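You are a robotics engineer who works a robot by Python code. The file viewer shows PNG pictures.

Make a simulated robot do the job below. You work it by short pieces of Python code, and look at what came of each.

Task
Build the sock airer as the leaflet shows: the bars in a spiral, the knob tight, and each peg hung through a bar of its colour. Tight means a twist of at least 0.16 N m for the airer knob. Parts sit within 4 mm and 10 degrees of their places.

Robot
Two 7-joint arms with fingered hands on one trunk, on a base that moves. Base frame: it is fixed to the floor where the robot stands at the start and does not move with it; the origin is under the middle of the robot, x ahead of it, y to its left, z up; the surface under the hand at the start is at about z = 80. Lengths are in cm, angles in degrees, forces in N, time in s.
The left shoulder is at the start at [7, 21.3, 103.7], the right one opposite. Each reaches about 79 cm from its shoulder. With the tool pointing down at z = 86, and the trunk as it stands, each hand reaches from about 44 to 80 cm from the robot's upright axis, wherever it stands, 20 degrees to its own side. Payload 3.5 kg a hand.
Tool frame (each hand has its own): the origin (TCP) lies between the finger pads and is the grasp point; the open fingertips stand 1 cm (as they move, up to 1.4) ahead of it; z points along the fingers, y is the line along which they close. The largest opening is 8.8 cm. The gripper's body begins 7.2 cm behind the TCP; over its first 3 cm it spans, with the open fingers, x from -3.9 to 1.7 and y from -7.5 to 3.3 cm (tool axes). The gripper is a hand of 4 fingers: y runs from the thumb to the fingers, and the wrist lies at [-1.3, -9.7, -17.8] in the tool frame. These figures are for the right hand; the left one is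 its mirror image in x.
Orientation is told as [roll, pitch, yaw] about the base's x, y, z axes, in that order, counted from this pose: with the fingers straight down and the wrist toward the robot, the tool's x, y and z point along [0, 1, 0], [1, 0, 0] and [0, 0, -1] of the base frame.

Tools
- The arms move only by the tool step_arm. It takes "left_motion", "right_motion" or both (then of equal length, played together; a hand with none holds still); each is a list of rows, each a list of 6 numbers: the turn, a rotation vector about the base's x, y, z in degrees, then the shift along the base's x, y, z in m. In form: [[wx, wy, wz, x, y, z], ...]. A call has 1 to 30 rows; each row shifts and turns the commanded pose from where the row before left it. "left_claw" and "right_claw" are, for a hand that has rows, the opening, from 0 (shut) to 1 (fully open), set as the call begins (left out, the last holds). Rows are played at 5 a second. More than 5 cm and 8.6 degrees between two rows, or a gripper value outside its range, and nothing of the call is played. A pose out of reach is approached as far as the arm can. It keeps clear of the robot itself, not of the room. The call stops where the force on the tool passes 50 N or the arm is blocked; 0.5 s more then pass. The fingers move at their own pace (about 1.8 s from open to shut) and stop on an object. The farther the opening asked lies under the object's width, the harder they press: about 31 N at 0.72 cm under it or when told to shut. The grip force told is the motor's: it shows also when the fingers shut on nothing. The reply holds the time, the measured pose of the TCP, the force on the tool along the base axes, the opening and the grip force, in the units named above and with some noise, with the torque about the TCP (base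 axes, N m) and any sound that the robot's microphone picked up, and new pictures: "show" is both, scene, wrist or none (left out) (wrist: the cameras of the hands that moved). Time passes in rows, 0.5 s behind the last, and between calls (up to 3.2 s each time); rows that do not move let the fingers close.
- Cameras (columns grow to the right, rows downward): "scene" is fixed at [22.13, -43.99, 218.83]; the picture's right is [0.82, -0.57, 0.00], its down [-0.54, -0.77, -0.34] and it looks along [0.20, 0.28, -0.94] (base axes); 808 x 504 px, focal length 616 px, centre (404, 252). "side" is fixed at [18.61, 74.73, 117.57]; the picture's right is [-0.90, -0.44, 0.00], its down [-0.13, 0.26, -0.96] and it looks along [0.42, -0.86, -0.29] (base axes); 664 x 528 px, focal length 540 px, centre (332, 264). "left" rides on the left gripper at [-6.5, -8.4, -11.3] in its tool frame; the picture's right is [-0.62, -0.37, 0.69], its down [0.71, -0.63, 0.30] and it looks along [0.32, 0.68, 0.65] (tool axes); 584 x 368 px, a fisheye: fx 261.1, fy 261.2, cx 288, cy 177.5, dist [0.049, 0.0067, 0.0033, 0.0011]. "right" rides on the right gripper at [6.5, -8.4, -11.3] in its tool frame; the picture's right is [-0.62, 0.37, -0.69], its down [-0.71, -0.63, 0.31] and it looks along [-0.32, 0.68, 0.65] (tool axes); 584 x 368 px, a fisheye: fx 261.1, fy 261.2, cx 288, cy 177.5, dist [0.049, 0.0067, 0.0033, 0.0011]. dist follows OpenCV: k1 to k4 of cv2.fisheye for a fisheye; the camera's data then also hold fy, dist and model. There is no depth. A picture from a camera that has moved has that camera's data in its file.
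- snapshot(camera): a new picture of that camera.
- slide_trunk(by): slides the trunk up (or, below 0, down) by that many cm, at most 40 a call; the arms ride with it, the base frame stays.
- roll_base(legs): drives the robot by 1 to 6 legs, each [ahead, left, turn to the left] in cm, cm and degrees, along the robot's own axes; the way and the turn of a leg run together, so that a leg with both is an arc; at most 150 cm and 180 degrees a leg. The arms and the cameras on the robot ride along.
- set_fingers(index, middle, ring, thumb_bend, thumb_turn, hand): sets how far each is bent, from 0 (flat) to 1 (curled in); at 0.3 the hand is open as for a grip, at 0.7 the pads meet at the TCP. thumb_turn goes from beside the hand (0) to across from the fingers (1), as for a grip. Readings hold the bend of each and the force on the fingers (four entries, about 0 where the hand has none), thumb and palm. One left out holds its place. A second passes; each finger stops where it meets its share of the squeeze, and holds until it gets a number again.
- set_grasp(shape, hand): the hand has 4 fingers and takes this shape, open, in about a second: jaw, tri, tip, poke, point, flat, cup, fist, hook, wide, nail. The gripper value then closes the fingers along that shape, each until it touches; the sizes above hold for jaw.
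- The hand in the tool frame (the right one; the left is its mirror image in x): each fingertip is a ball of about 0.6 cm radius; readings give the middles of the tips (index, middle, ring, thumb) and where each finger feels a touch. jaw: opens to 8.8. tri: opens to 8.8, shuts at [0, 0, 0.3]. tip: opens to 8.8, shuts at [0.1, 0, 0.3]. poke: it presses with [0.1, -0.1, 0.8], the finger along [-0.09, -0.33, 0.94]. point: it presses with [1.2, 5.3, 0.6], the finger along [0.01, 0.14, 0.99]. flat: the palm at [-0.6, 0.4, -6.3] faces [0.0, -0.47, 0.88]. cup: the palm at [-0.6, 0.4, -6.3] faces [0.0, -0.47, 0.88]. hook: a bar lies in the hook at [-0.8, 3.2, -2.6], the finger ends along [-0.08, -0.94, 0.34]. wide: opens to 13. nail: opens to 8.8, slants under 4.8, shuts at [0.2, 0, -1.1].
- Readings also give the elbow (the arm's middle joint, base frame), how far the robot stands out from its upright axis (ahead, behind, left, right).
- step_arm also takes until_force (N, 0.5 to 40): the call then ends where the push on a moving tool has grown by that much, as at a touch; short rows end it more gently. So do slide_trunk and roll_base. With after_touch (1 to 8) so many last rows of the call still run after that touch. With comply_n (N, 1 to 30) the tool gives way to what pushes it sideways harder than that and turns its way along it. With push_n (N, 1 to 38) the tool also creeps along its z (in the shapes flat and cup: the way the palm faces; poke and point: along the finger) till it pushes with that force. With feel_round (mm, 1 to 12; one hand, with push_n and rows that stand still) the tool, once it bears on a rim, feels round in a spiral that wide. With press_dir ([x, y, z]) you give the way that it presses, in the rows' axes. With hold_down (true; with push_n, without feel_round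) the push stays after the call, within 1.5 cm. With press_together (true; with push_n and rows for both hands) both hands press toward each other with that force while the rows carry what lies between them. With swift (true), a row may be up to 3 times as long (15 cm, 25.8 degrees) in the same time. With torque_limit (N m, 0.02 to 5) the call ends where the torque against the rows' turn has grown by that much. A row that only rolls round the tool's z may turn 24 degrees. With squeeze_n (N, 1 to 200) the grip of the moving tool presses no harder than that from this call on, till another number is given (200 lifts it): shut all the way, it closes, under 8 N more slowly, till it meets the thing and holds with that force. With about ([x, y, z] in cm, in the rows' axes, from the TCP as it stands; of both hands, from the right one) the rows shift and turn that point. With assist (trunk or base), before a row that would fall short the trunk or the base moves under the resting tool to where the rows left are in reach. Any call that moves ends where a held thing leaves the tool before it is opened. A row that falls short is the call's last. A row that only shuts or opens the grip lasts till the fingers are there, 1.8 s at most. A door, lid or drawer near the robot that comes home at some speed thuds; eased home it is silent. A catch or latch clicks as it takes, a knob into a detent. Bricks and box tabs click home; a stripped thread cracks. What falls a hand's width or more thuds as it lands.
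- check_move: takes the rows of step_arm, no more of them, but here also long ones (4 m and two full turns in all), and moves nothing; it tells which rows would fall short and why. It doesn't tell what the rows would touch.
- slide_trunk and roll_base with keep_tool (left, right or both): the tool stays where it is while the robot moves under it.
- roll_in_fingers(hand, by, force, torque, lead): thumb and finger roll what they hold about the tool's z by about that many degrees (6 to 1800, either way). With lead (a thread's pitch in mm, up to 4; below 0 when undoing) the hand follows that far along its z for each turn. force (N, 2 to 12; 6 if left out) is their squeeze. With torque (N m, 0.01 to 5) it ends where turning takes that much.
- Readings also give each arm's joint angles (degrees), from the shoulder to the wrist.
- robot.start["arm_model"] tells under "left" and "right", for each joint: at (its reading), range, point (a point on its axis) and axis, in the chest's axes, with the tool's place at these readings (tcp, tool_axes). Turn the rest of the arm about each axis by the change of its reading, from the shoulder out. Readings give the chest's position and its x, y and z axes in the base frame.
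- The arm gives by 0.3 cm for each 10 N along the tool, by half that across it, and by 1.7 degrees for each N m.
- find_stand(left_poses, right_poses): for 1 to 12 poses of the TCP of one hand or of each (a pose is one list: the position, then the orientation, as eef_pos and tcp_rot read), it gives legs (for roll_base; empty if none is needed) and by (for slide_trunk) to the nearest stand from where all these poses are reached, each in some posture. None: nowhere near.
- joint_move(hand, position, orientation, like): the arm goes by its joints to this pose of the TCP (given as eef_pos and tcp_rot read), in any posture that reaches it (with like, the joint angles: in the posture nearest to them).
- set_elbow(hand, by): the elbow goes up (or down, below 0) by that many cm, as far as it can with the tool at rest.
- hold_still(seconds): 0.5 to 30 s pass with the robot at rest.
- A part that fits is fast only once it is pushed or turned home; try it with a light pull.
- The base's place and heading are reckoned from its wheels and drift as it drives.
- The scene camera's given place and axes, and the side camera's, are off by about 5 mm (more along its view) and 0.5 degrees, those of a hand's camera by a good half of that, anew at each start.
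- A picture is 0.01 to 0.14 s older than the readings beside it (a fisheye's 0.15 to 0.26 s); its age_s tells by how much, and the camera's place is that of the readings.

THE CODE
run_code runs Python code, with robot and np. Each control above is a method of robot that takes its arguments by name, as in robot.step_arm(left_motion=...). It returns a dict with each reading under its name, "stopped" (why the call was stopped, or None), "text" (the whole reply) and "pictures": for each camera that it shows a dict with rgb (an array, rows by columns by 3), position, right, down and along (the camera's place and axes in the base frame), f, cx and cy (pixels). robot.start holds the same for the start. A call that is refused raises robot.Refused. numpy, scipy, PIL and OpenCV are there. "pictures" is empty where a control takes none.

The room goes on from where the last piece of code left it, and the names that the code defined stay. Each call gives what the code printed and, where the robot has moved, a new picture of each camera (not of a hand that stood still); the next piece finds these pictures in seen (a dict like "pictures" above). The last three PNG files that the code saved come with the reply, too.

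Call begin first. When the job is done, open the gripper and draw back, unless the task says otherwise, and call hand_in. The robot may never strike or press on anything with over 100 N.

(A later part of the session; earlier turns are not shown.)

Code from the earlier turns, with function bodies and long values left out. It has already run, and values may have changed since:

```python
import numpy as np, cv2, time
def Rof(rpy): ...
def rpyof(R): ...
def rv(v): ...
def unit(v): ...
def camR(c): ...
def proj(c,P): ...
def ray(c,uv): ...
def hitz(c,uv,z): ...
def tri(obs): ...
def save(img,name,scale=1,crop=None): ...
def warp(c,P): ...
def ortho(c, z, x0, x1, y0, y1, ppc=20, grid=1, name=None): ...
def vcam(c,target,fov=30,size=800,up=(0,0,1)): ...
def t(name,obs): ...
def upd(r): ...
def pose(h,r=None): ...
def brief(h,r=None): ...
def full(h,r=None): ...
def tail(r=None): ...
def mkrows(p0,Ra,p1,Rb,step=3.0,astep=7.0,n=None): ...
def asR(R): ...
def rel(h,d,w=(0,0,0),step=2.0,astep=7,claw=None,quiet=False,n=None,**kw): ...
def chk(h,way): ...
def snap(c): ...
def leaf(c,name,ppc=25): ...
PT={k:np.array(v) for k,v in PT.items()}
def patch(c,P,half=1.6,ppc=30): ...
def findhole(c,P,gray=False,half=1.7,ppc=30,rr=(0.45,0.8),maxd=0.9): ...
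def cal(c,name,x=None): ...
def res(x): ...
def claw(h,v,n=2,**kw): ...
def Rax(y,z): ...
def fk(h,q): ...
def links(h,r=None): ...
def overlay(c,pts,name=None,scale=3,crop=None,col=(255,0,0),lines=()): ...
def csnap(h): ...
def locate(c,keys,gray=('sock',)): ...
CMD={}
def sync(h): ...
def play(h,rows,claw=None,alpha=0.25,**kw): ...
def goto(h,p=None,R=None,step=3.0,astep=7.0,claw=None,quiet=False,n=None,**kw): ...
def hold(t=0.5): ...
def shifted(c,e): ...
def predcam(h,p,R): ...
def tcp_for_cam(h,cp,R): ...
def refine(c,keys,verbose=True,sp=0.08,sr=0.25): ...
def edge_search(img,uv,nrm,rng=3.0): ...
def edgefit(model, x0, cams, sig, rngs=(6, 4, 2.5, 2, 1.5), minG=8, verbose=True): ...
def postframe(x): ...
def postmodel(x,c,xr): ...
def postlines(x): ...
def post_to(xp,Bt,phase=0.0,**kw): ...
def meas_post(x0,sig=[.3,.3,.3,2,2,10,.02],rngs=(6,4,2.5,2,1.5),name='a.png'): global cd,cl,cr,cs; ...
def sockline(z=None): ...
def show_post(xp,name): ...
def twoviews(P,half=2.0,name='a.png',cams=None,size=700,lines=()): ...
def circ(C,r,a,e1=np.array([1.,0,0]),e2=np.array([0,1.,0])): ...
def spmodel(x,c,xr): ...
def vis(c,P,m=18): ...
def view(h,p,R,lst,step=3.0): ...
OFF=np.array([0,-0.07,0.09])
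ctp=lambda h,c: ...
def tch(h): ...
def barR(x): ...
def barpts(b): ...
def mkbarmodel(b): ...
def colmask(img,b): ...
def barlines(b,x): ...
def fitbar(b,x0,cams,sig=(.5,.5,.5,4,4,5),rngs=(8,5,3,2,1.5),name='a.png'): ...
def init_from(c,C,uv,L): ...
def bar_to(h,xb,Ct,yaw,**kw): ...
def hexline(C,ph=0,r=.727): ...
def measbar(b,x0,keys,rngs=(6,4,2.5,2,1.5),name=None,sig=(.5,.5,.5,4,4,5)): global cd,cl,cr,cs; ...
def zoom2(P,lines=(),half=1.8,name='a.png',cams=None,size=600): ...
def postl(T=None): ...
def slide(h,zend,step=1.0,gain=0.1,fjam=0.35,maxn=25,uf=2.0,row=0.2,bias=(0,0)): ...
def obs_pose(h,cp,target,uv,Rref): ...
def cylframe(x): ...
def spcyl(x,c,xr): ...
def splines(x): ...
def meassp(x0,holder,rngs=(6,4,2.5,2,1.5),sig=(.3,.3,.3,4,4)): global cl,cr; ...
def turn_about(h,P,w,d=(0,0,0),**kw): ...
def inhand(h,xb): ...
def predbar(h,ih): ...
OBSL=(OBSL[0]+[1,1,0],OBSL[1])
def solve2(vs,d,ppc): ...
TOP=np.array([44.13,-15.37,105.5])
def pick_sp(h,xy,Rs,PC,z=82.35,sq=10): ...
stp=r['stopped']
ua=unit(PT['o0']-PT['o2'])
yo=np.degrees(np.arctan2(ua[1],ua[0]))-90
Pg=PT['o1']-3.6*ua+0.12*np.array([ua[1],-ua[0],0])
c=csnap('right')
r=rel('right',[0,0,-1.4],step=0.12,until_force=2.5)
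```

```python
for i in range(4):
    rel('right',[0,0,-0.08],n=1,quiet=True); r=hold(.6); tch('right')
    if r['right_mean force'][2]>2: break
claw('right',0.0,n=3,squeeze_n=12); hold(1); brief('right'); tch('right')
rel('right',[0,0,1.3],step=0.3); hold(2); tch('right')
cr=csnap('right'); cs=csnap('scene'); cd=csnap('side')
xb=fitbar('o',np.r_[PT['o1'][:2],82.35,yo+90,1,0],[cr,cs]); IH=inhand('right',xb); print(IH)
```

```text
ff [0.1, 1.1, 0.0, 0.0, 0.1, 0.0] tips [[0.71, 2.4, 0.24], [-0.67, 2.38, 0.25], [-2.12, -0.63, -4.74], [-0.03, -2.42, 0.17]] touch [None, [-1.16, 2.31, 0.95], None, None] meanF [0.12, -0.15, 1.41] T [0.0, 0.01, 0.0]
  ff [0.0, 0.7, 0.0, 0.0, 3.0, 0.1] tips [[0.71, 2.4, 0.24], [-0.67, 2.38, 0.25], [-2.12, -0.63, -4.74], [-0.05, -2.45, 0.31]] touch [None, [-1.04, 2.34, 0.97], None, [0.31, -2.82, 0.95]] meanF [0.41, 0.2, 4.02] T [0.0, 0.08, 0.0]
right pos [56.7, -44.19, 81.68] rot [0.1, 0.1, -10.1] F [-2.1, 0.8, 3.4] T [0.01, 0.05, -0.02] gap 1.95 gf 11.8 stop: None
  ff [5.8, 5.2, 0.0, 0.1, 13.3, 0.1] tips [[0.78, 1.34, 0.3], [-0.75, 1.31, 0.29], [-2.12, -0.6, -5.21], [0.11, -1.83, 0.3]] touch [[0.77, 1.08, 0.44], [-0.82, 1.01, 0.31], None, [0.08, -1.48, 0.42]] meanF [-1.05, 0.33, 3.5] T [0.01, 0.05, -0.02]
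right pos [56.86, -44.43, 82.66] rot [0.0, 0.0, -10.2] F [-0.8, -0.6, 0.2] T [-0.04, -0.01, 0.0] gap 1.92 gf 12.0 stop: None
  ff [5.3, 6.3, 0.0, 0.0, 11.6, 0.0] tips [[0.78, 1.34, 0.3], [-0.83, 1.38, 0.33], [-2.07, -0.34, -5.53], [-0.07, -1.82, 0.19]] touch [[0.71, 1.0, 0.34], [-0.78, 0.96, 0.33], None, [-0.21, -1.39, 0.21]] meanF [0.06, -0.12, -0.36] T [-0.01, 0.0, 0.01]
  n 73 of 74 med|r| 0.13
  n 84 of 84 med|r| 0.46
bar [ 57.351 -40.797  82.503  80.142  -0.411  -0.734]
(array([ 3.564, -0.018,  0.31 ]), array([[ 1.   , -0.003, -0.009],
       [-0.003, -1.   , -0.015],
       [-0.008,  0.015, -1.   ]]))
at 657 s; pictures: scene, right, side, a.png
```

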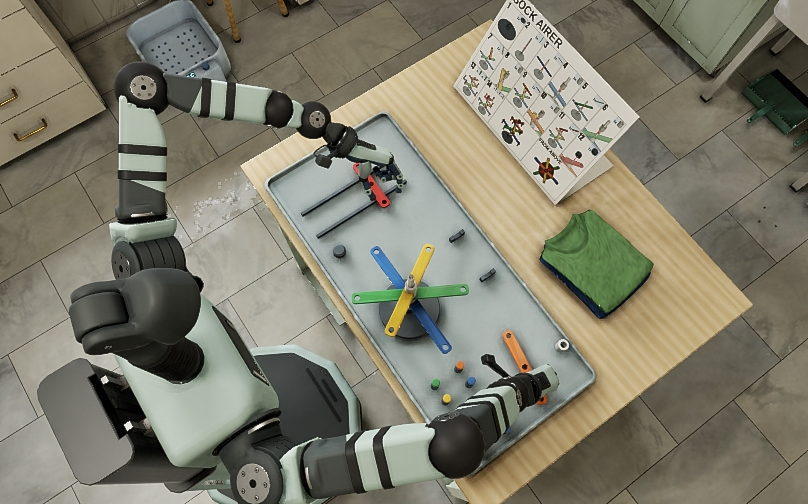

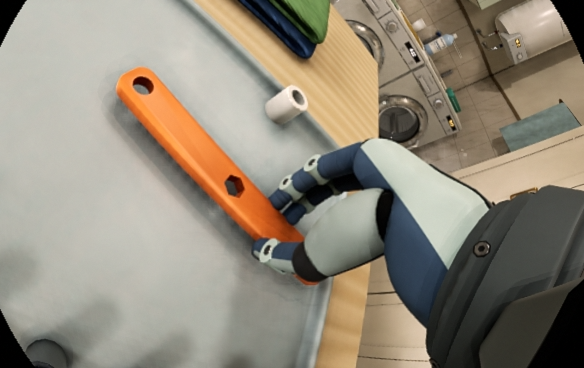

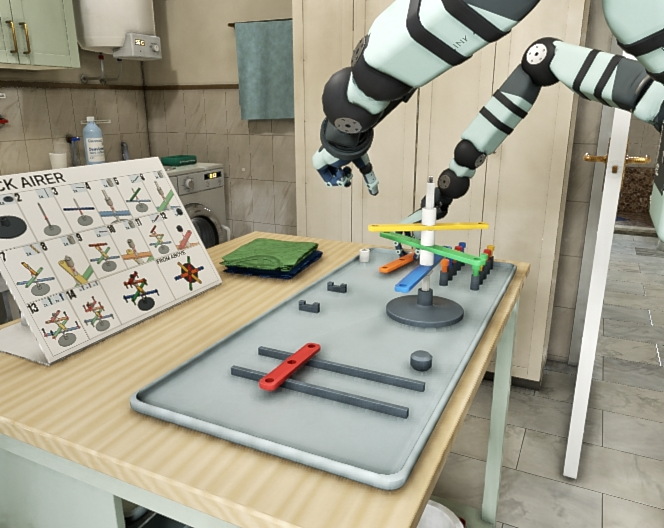

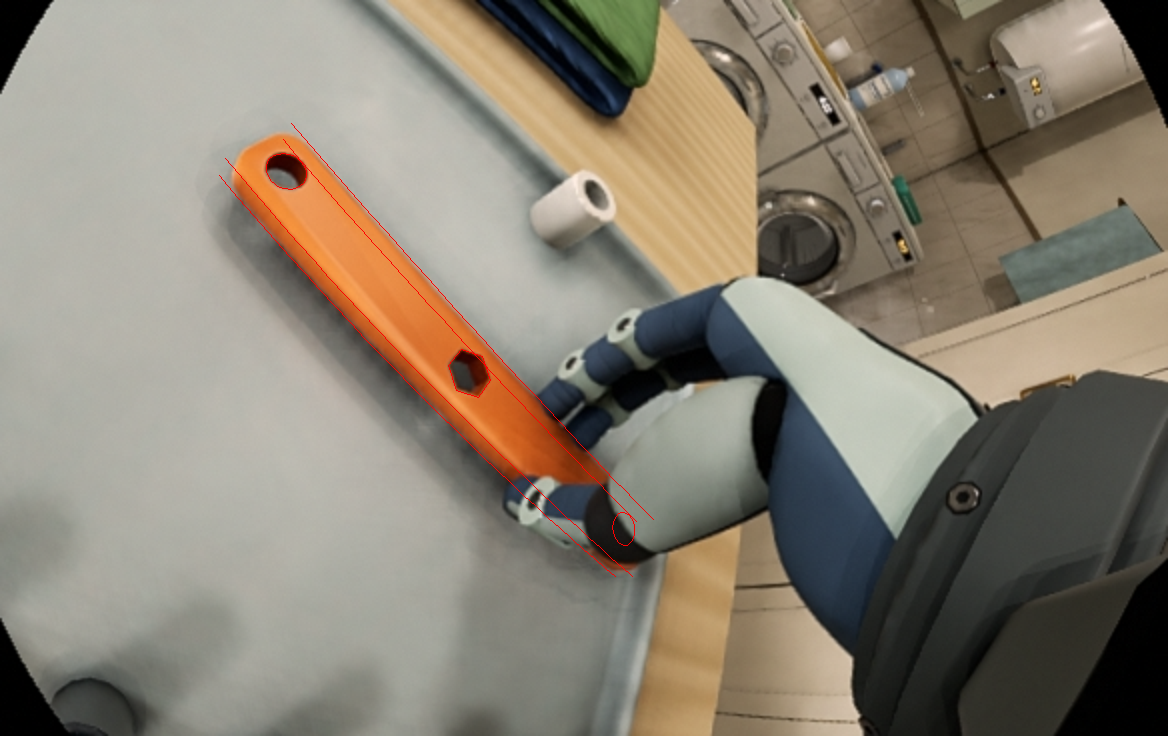

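```python
LM=['r1','r2','B0','B2','G0','G2','Y0','Y2']
rel('right',[0,0,8],step=1.2,quiet=True); goto('right',[54,-38,110],[0,0,0],step=1.5); hold(.6); tch('right')
goto('left',*OBSL,claw=0.2,step=2)
bar_to('right',predbar('right',IH),TOP+[0,0,3.2],90,step=1.5,astep=2); rel('right',[0,0,-1.6],step=.4,until_force=2,quiet=True); hold(1); links('right')
xb=measbar('o',predbar('right',IH),LM,rngs=(10,6,4,2.5,1.5),name='b.png')
if np.linalg.norm(xb[:2]-TOP[:2])<0.6:
    bar_to('right',xb,TOP+[0,0,1.2],89.8,step=.3,astep=1); rel('right',[0,0,-1.15],step=.2,until_force=1.5,alpha=0); hold(1); tch('right')
    xb=measbar('o',np.r_[TOP+[0,0,.05],90,0,0],LM)
vs=zoom2(TOP,half=1.5)
```

```text
right pos [54.16, -37.91, 109.77] rot [-0.2, -0.1, -0.3] F [-0.1, -0.2, -0.7] T [0.04, 0.01, -0.04] gap 1.84 gf 12.3 stop: None
  ff [5.1, 6.3, 0.0, 0.1, 11.3, 0.0] tips [[0.78, 1.34, 0.3], [-0.72, 1.47, 0.24], [-2.07, -0.34, -5.53], [0.02, -1.9, 0.31]] touch [[0.75, 1.03, 0.34], [-0.67, 0.99, 0.2], None, [0.0, -1.38, 0.26]] meanF [0.28, -0.13, -0.12] T [0.0, -0.03, 0.02]
left pos [54.81, -8.32, 104.44] rot [-37.8, -14.2, -44.3] F [0.3, 0.6, -0.6] T [-0.02, -0.02, 0.02] gap 1.62 gf 0.1 stop: None
right pos [44.16, -18.93, 109.05] rot [-0.4, 0.8, -0.3] F [-0.2, 0.1, -0.7] T [-0.03, -0.03, -0.02] gap 1.84 gf 11.7 stop: None
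right q [160.5, 7.9, 40.2, 122.3, 37.4, -9.1, 13.1] elbow [ 17.1 -34.4 142.8] j5 [ 29.2 -20.1 130.5] j6 [ 34.3 -19.9 125.4] j7 [ 37.6 -20.  121. ] tcp [ 43.9 -18.8 107.6]
  n 95 of 95 med|r| 0.23
  n 73 of 73 med|r| 0.45
  n 79 of 79 med|r| 0.45
  n 89 of 89 med|r| 0.67
bar [ 44.222 -15.151 107.197  87.122   1.85    1.255]
right pos [44.14, -19.16, 106.94] rot [1.5, -0.5, 2.2] F [-0.3, 0.1, 0.2] T [-0.01, 0.02, 0.0] gap 1.9 gf 12.0 stop: None
right pos [44.28, -19.22, 105.74] rot [1.5, -0.5, 2.2] F [0.5, -0.5, -0.2] T [0.0, 0.02, 0.01] gap 1.86 gf 11.7 stop: None
  ff [5.1, 6.4, 0.0, 0.1, 11.5, 0.1] tips [[0.69, 1.5, 0.24], [-0.72, 1.47, 0.24], [-2.07, -0.34, -5.53], [-0.01, -1.73, 0.19]] touch [[0.68, 1.07, 0.35], [-0.69, 1.04, 0.32], None, [0.0, -1.33, 0.16]] meanF [0.19, -0.04, -0.25] T [-0.05, 0.02, 0.02]
  n 94 of 94 med|r| 0.2
  n 74 of 74 med|r| 0.43
  n 84 of 84 med|r| 0.56
  n 91 of 91 med|r| 0.58
bar [ 44.105 -15.494 105.49   89.65    1.079   0.46 ]
right [-0.98  0.22  0.  ] down [ 0.11  0.48 -0.87] px/cm 200
right [-0.27 -0.96  0.  ] down [-0.76  0.21 -0.61] px/cm 200
at 674 s; pictures: scene, right, left, side, b.png, a.png
```

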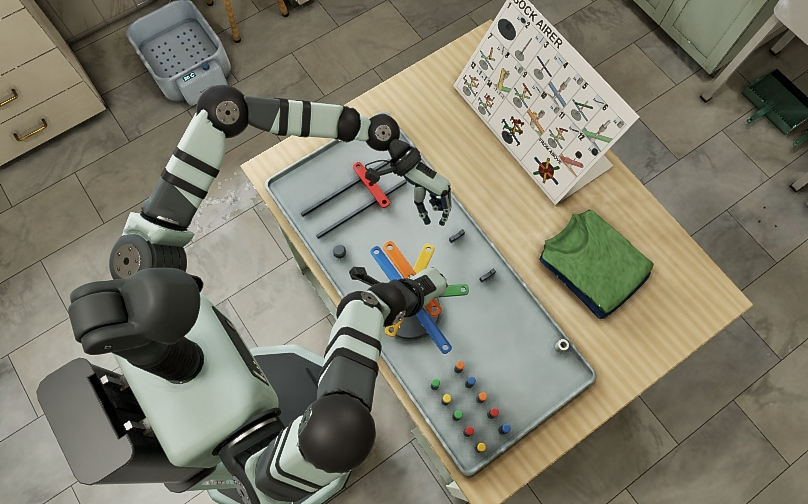

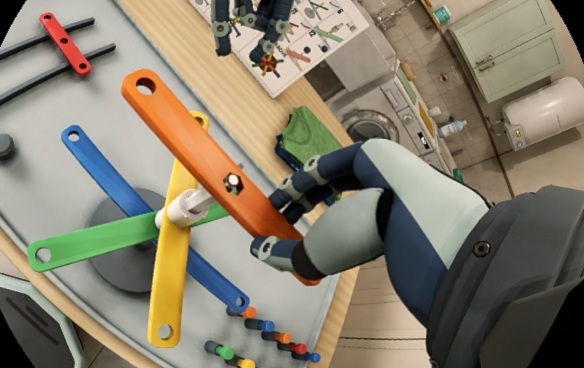

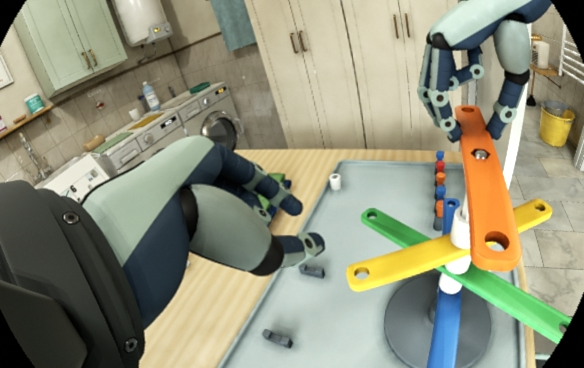

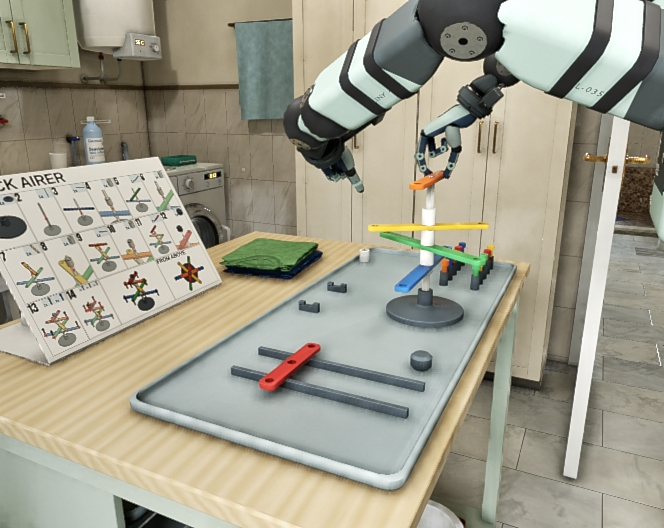

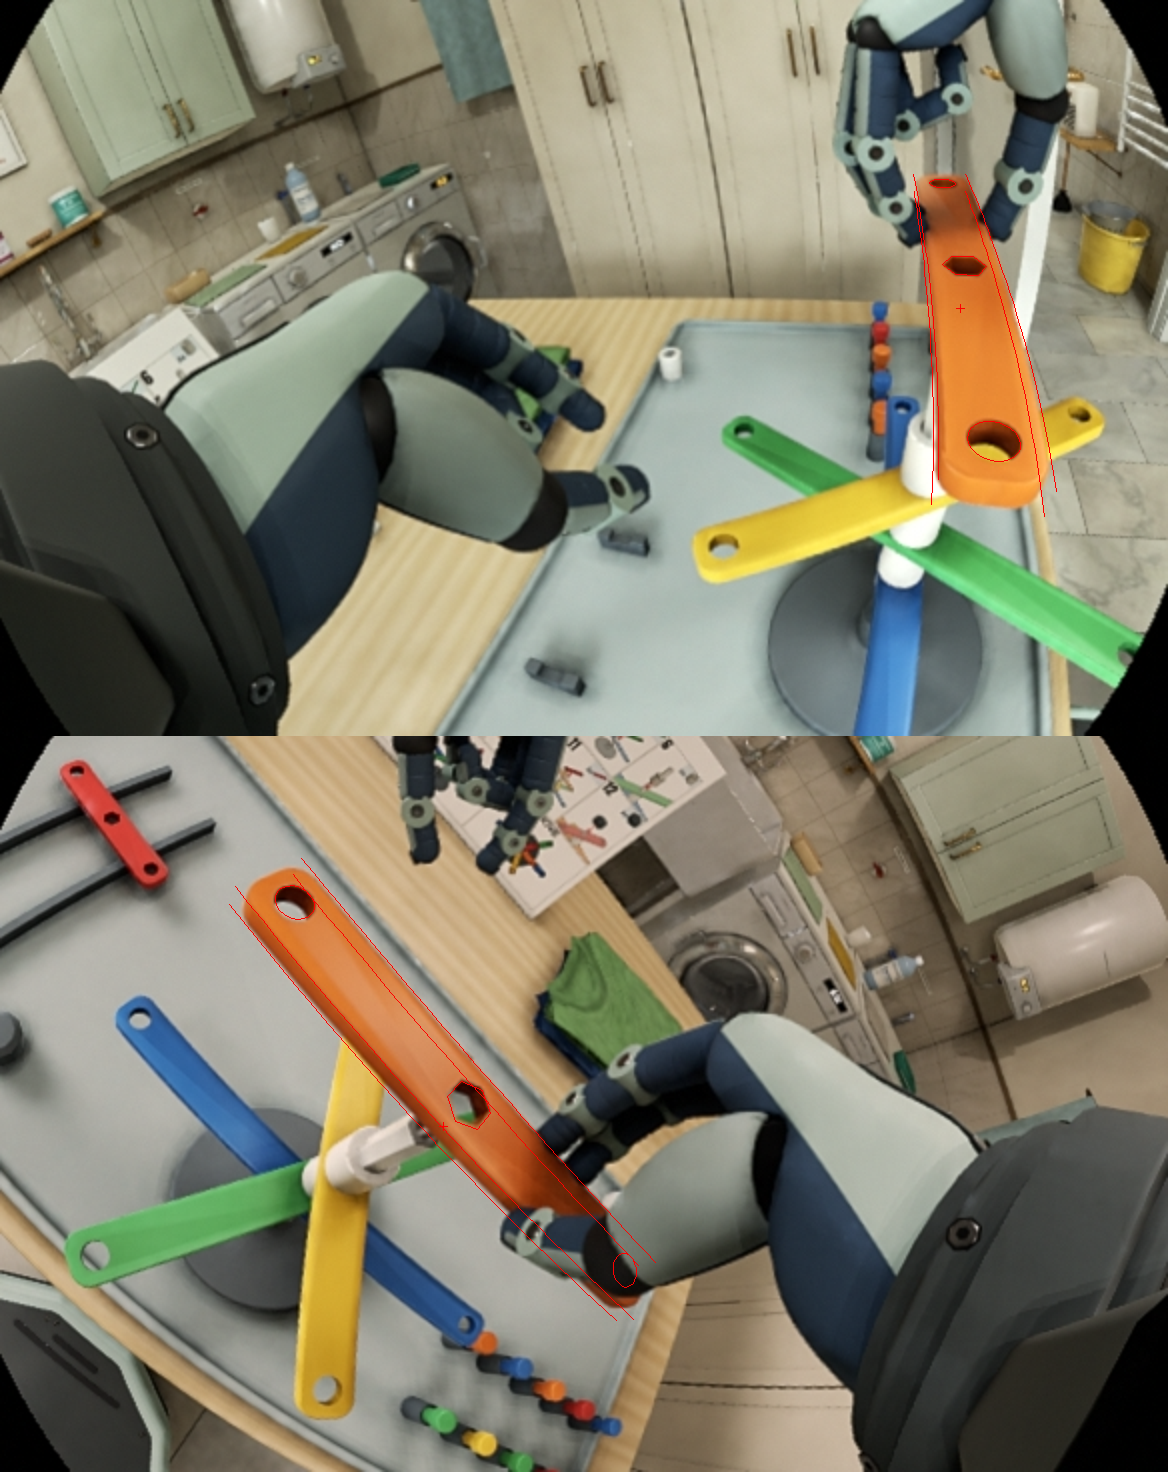

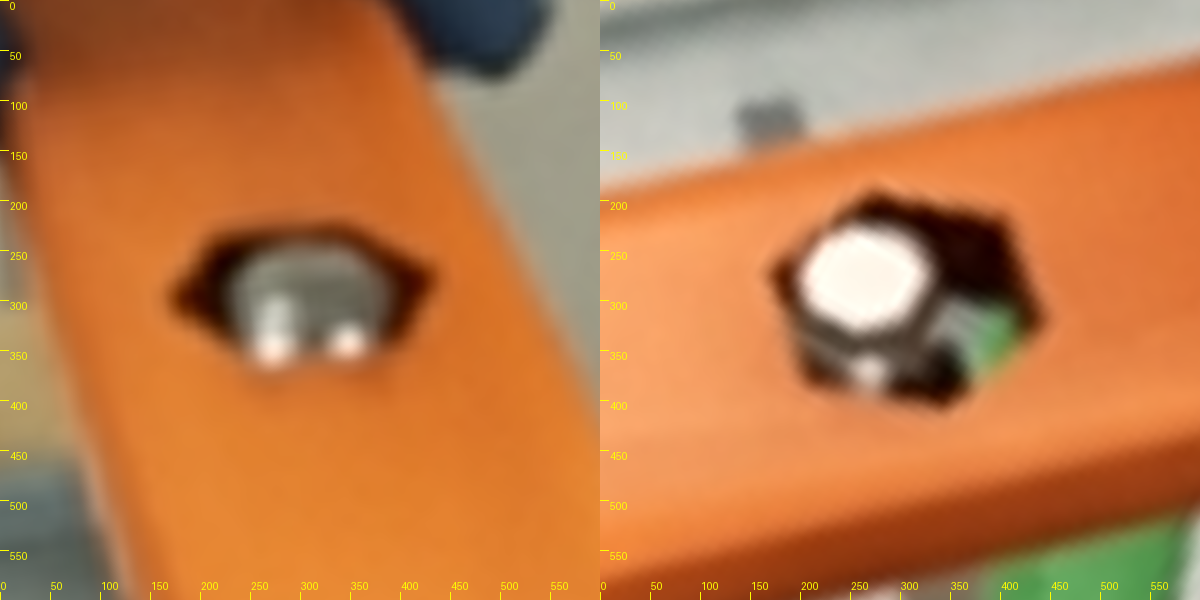

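```python
d=solve2(vs,[(-9,17),(43,23)],200)
rel('right',[-d[0]*.85,-d[1]*.85,0.0],n=3,until_force=1.5); hold(1)
cl=csnap('left'); cr=csnap('right'); vs=zoom2(TOP,half=1.5)
```

```text
offset [-0.012 -0.223 -0.232] res [ 0.009  0.008  0.003 -0.011]
right pos [44.26, -18.87, 105.72] rot [1.5, -0.5, 2.3] F [-0.4, -1.0, -0.6] T [-0.01, -0.03, 0.01] gap 1.86 gf 11.9 stop: None
right [-0.98  0.22  0.  ] down [ 0.11  0.48 -0.87] px/cm 200
right [-0.27 -0.96  0.  ] down [-0.75  0.21 -0.62] px/cm 200
at 676 s; pictures: scene, side, a.png
```

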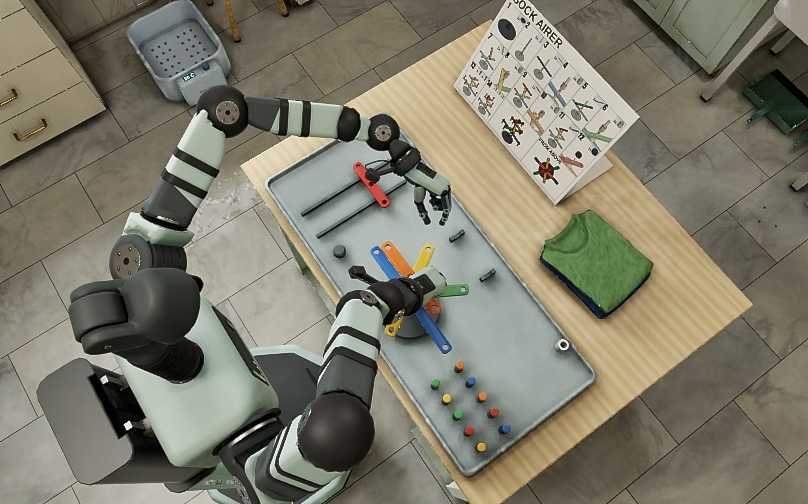

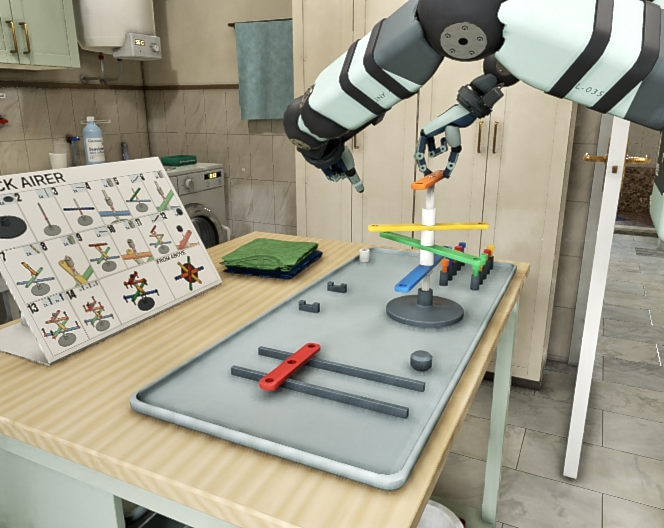

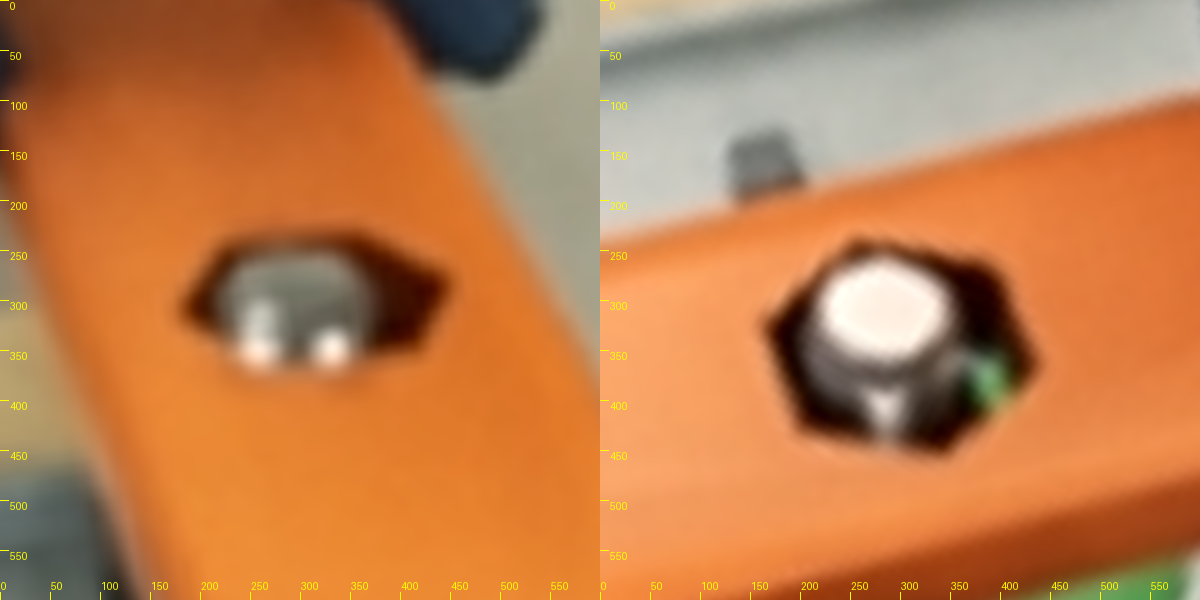

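```python
d=solve2(vs,[(20,22),(17,41)],200)
rel('right',[-d[0]*.75,-d[1]*.75,-0.05],n=3,until_force=1.5); hold(1)
cl=csnap('left'); cr=csnap('right'); vs=zoom2(TOP,half=1.5)
```

```text
offset [-0.124 -0.057 -0.182] res [ 0.008  0.008  0.003 -0.011]
right pos [44.23, -18.86, 105.69] rot [1.5, -0.5, 2.2] F [0.0, 0.4, 0.2] T [-0.03, -0.01, -0.03] gap 1.83 gf 12.0 stop: None
right [-0.98  0.22  0.  ] down [ 0.11  0.48 -0.87] px/cm 200
right [-0.28 -0.96  0.  ] down [-0.76  0.22 -0.62] px/cm 200
at 677 s; pictures: scene, side, a.png
```

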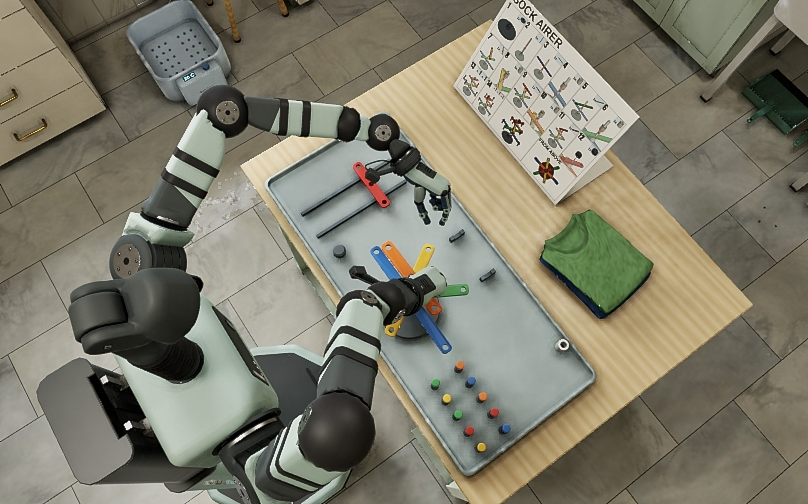

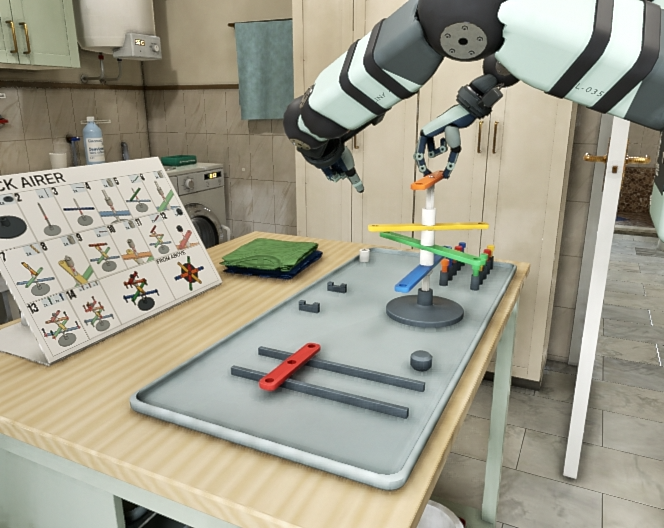

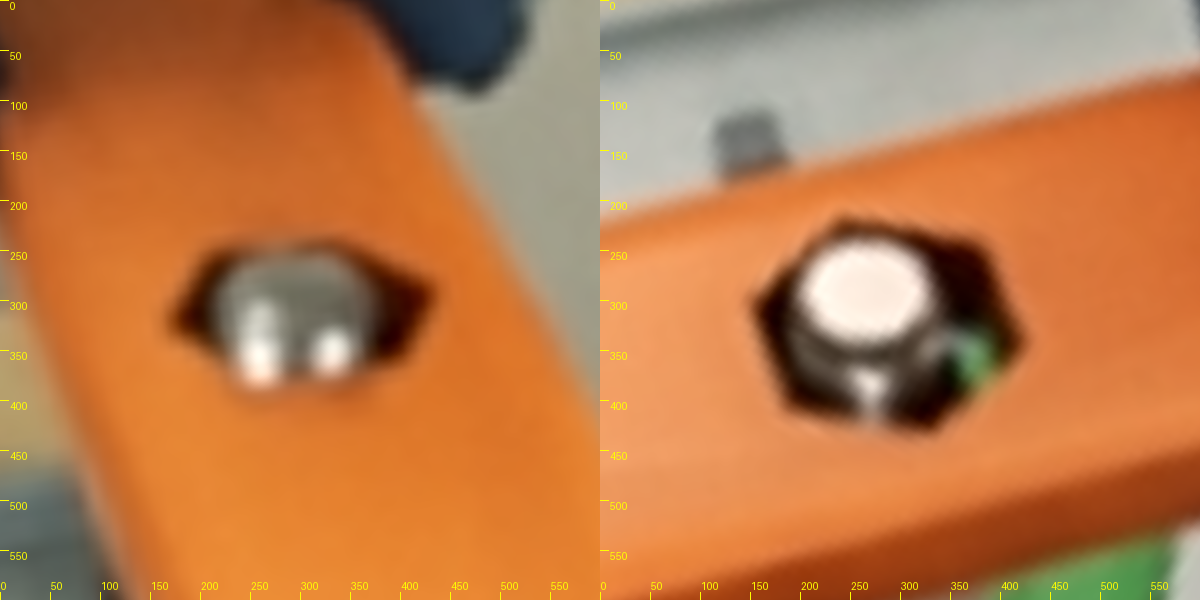

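```python
d=solve2(vs,[(6,33),(23,36)],200)
r=play('right',[[0,0,0,-d[0]*.0035,-d[1]*.004,0]]*2+[[0,0,0,0,0,-0.0007]]*7,until_force=1.5,alpha=0); brief('right'); hold(1); tch('right')
xb=measbar('o',np.r_[44.1,-15.33,104.9,90,0,0],LM)
vs=zoom2(TOP-[0,0,.5],half=1.5)
```

```text
offset [-0.056 -0.104 -0.256] res [ 0.002  0.002  0.001 -0.003]
right pos [44.34, -18.8, 105.08] rot [1.5, -0.5, 2.2] F [0.1, -0.6, -0.8] T [-0.02, -0.01, -0.01] gap 1.83 gf 12.1 stop: None
  ff [5.4, 6.1, 0.0, 0.0, 11.3, 0.0] tips [[0.7, 1.3, 0.33], [-0.72, 1.47, 0.24], [-2.07, -0.34, -5.53], [-0.01, -1.73, 0.19]] touch [[0.75, 1.11, 0.34], [-0.65, 0.95, 0.26], None, [-0.1, -1.42, 0.2]] meanF [-0.19, -0.75, 0.28] T [0.03, 0.05, 0.05]
  n 94 of 94 med|r| 0.24
  n 74 of 75 med|r| 0.41
  n 84 of 84 med|r| 0.34
  n 87 of 87 med|r| 0.66
bar [ 44.161 -15.261 105.201  90.382  -2.345   0.674]
right [-0.98  0.22  0.  ] down [ 0.11  0.5  -0.86] px/cm 200
right [-0.3  -0.96  0.  ] down [-0.76  0.23 -0.61] px/cm 200
at 681 s; pictures: scene, right, side, a.png
```

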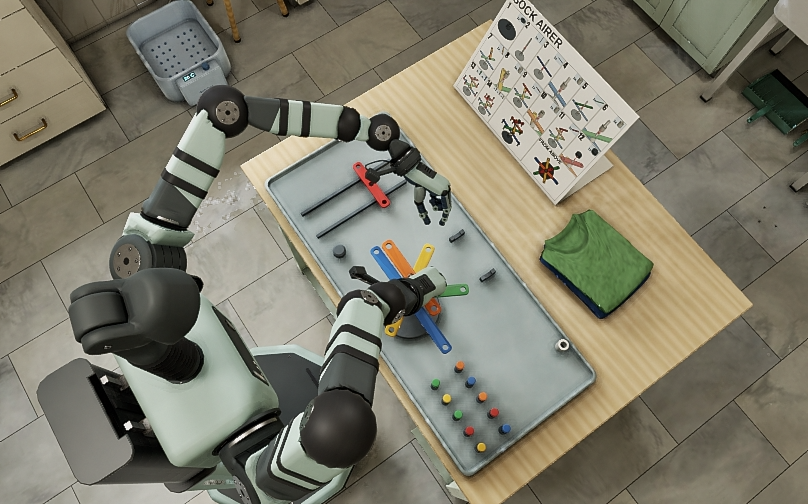

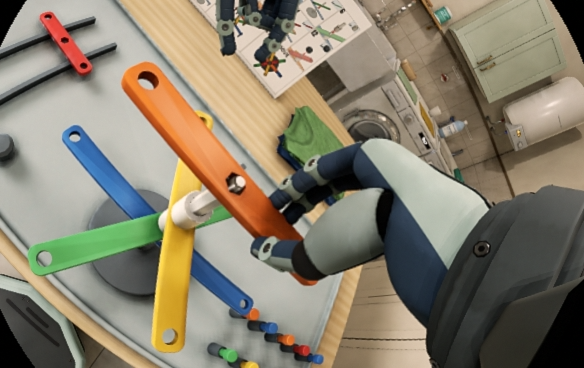

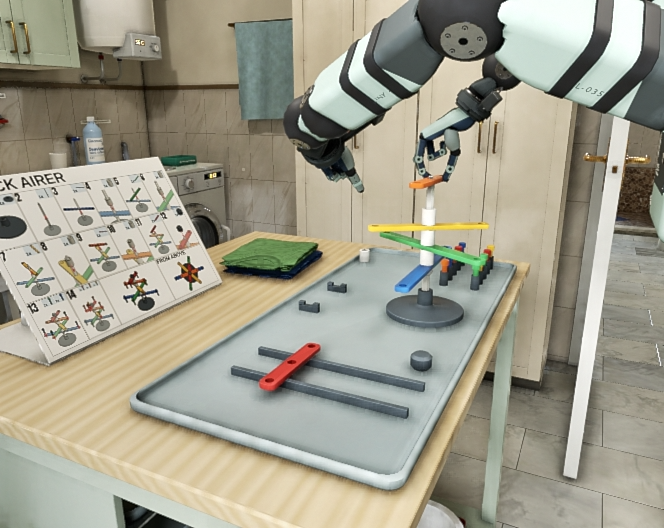

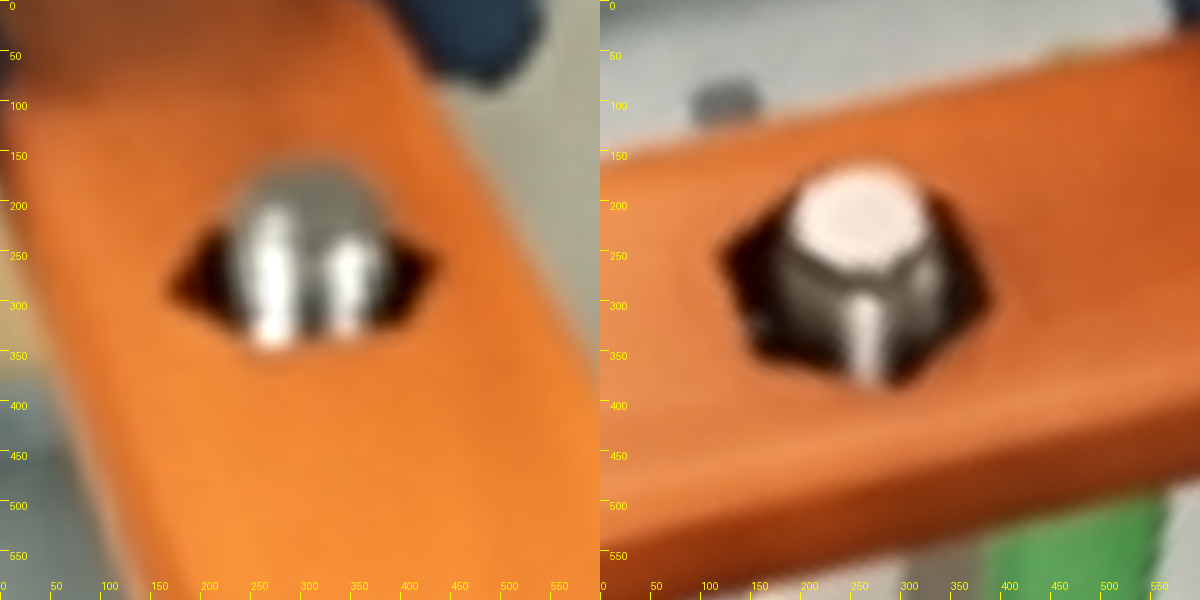

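```python
import inspect
r=hold(1.0); print(r['right_eef_pos'],r['right_tcp_rot'],r['right_mean force'],CMD['right'][0])
rel('right',[-0.01,-0.05,0.2],n=2,quiet=True,alpha=0)
r=hold(1.0); print(r['right_eef_pos'],r['right_tcp_rot'],r['right_mean force'],CMD['right'][0])
xo=measbar('o',np.array([44.13,-15.37,105.3,90,-1,0]),LM)
print(xo)
vs=zoom2(np.array([44.13,-15.37,105.2]),half=2.2)
```

```text
[44.29, -18.8, 105.15] [1.5, -0.5, 2.2] [0.21, -0.61, 0.31] [ 44.36  -18.812 105.106]
[44.24, -18.83, 105.34] [1.5, -0.5, 2.2] [0.43, -0.13, -0.23] [ 44.35  -18.862 105.306]
  n 94 of 94 med|r| 0.19
  n 74 of 74 med|r| 0.38
  n 83 of 83 med|r| 0.49
  n 90 of 90 med|r| 0.34
bar [ 44.129 -15.276 105.101  90.604   0.674   0.431]
[ 44.129 -15.276 105.101  90.604   0.674   0.431]
right [-0.98  0.22  0.  ] down [ 0.11  0.49 -0.86] px/cm 136
right [-0.3  -0.95  0.  ] down [-0.75  0.23 -0.62] px/cm 136
at 683 s; pictures: scene, side, a.png
```

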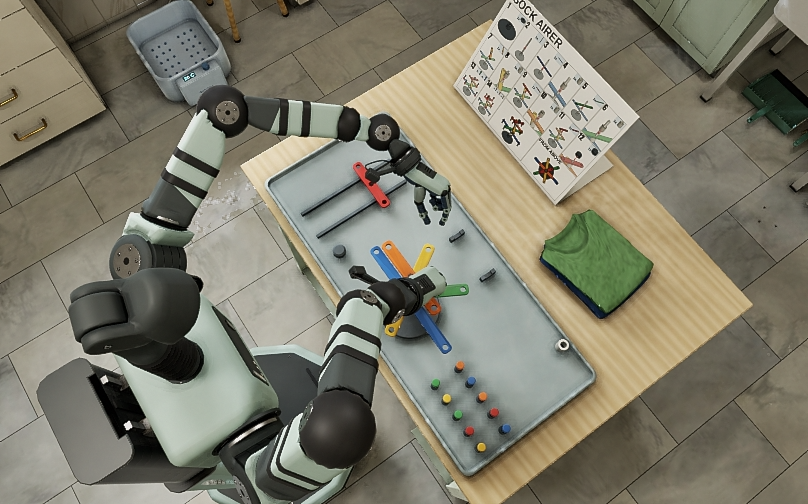

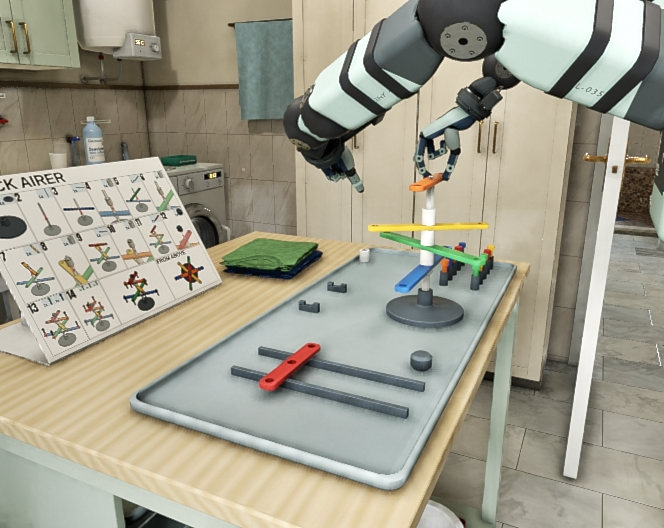

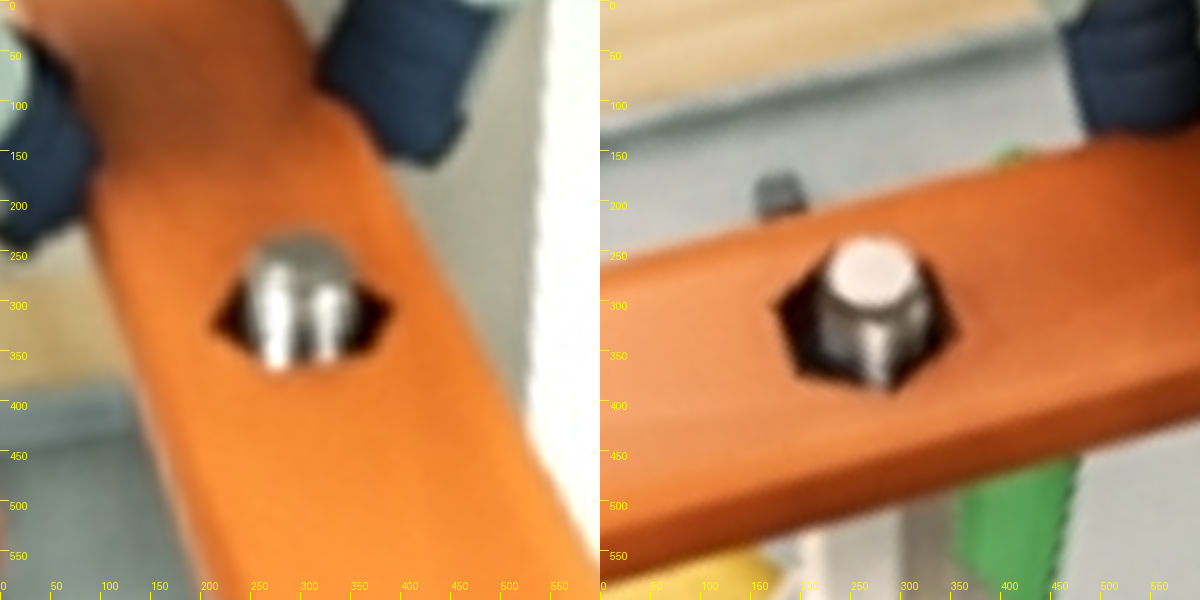

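```python
rel('right',[0.02,0,0],n=1,quiet=True,alpha=0)
ok=slide('right',104.2,step=0.4,fjam=0.45,uf=2.0,gain=0.07); print(ok)
xo=measbar('o',np.array([44.13,-15.37,CMD['right'][0][2]-0.2,90,0,0]),LM)
vs=zoom2(np.array([44.13,-15.37,104.4]),half=2.2)
```

```text
0 [ 44.37 -18.86 104.91] [44.38, -18.87, 105.01] [ 0.21 -1.05  0.89]  
1 [ 44.37 -18.94 104.86] [44.35, -18.94, 104.93] [-0.03 -0.14 -0.15]  
2 [ 44.37 -18.94 104.46] [44.25, -18.99, 104.52] [-0.21 -0.24 -0.3 ]  
3 [ 44.37 -18.94 104.2 ] [44.31, -18.99, 104.21] [-0.26  0.33 -0.51]  
True
  n 89 of 89 med|r| 0.31
  n 68 of 69 med|r| 0.39
  n 82 of 82 med|r| 0.46
  n 87 of 88 med|r| 0.91
bar [ 44.139 -15.292 104.118  90.361   0.487  -0.784]
right [-0.98  0.22  0.  ] down [ 0.11  0.52 -0.85] px/cm 136
right [-0.29 -0.96  0.  ] down [-0.75  0.23 -0.62] px/cm 136
at 691 s; pictures: scene, right, side, a.png
```

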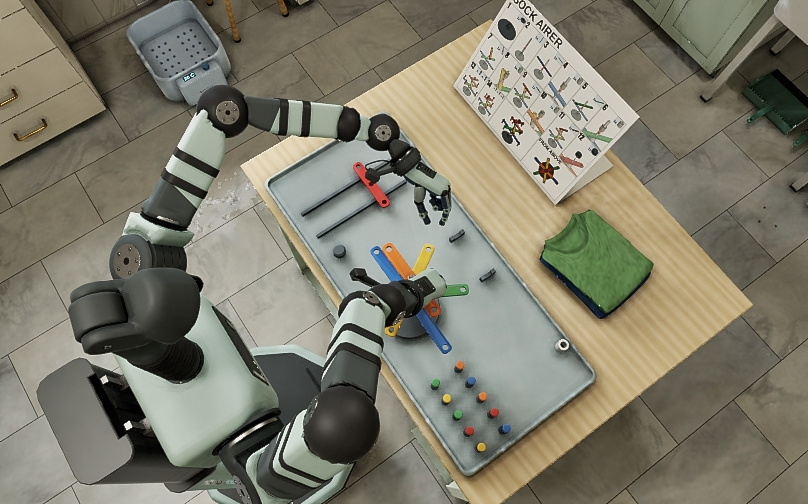

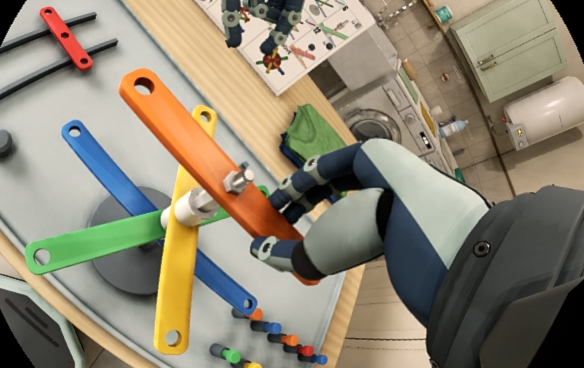

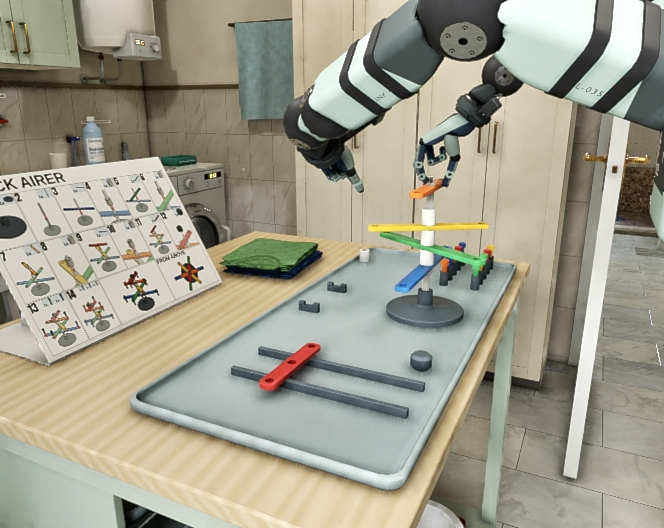

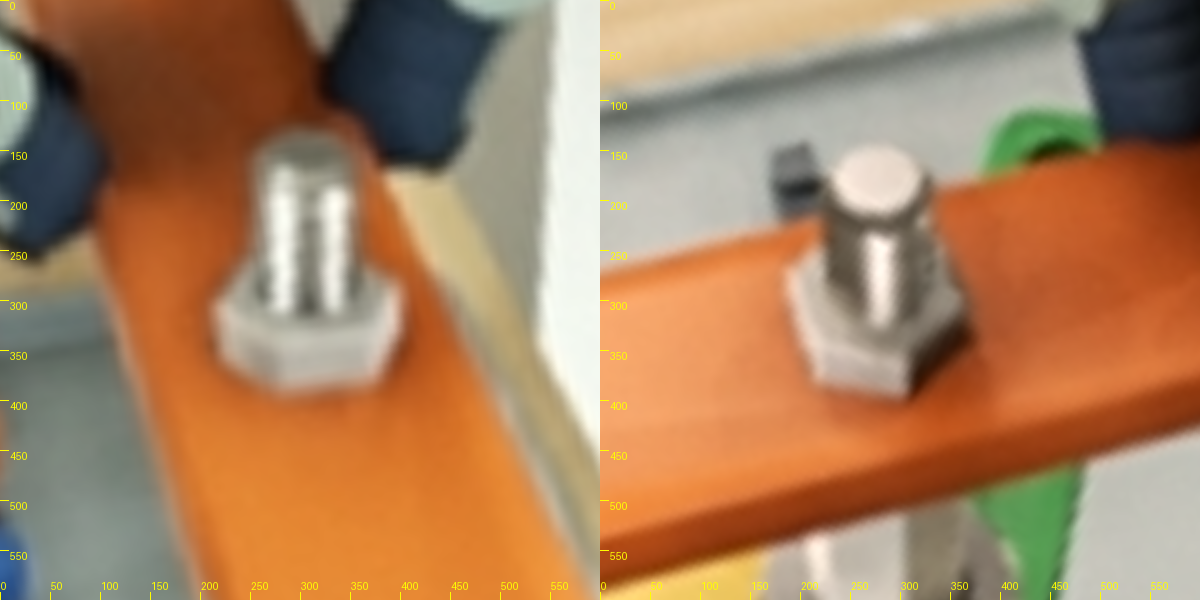

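```python
ok=slide('right',101.3,step=0.75,fjam=0.45,uf=2.0,gain=0.07); print(ok)
r=rel('right',[0,0,-0.7],n=5,until_force=2.5,alpha=0)
r=hold(1.0); print(r['right_eef_pos'],r['right_mean force'])
xo=measbar('o',np.array([44.13,-15.37,100.8,90,0,0]),LM)
vs=zoom2(np.array([44.13,-15.37,100.4]),half=3.5)
```

```text
0 [ 44.37 -18.94 103.45] [44.32, -19.03, 103.45] [-0.07  0.44  0.06]  
1 [ 44.37 -18.9  102.7 ] [44.37, -19.03, 102.74] [ 0.11  0.69 -0.04]  
2 [ 44.37 -18.86 101.95] [44.26, -19.02, 101.97] [ 0.4   0.46 -0.23]  
3 [ 44.4  -18.82 101.3 ] [44.43, -18.95, 101.36] [ 0.12 -0.03 -0.5 ]  
True
right pos [44.27, -18.89, 100.7] rot [1.5, -0.5, 2.2] F [0.0, -0.1, 1.3] T [0.01, -0.01, -0.03] gap 1.83 gf 12.1 stop: stopped in row 5 (right hand): the force on the tool changed by as much as was asked; the commanded pose now lies on the row's line, as far along as the tool got
[44.31, -18.88, 100.68] [-0.06, -0.66, 1.26]
no landmarks
  n 82 of 83 med|r| 0.18
  n 61 of 63 med|r| 0.27
  n 81 of 81 med|r| 0.39
  n 83 of 83 med|r| 0.65
bar [ 44.189 -15.31  100.95   91.718  -4.339  -0.842]
right [-0.98  0.22  0.  ] down [ 0.14  0.64 -0.76] px/cm 86
right [-0.3  -0.96  0.  ] down [-0.76  0.24 -0.6 ] px/cm 86
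at 703 s; pictures: scene, right, side, a.png
```

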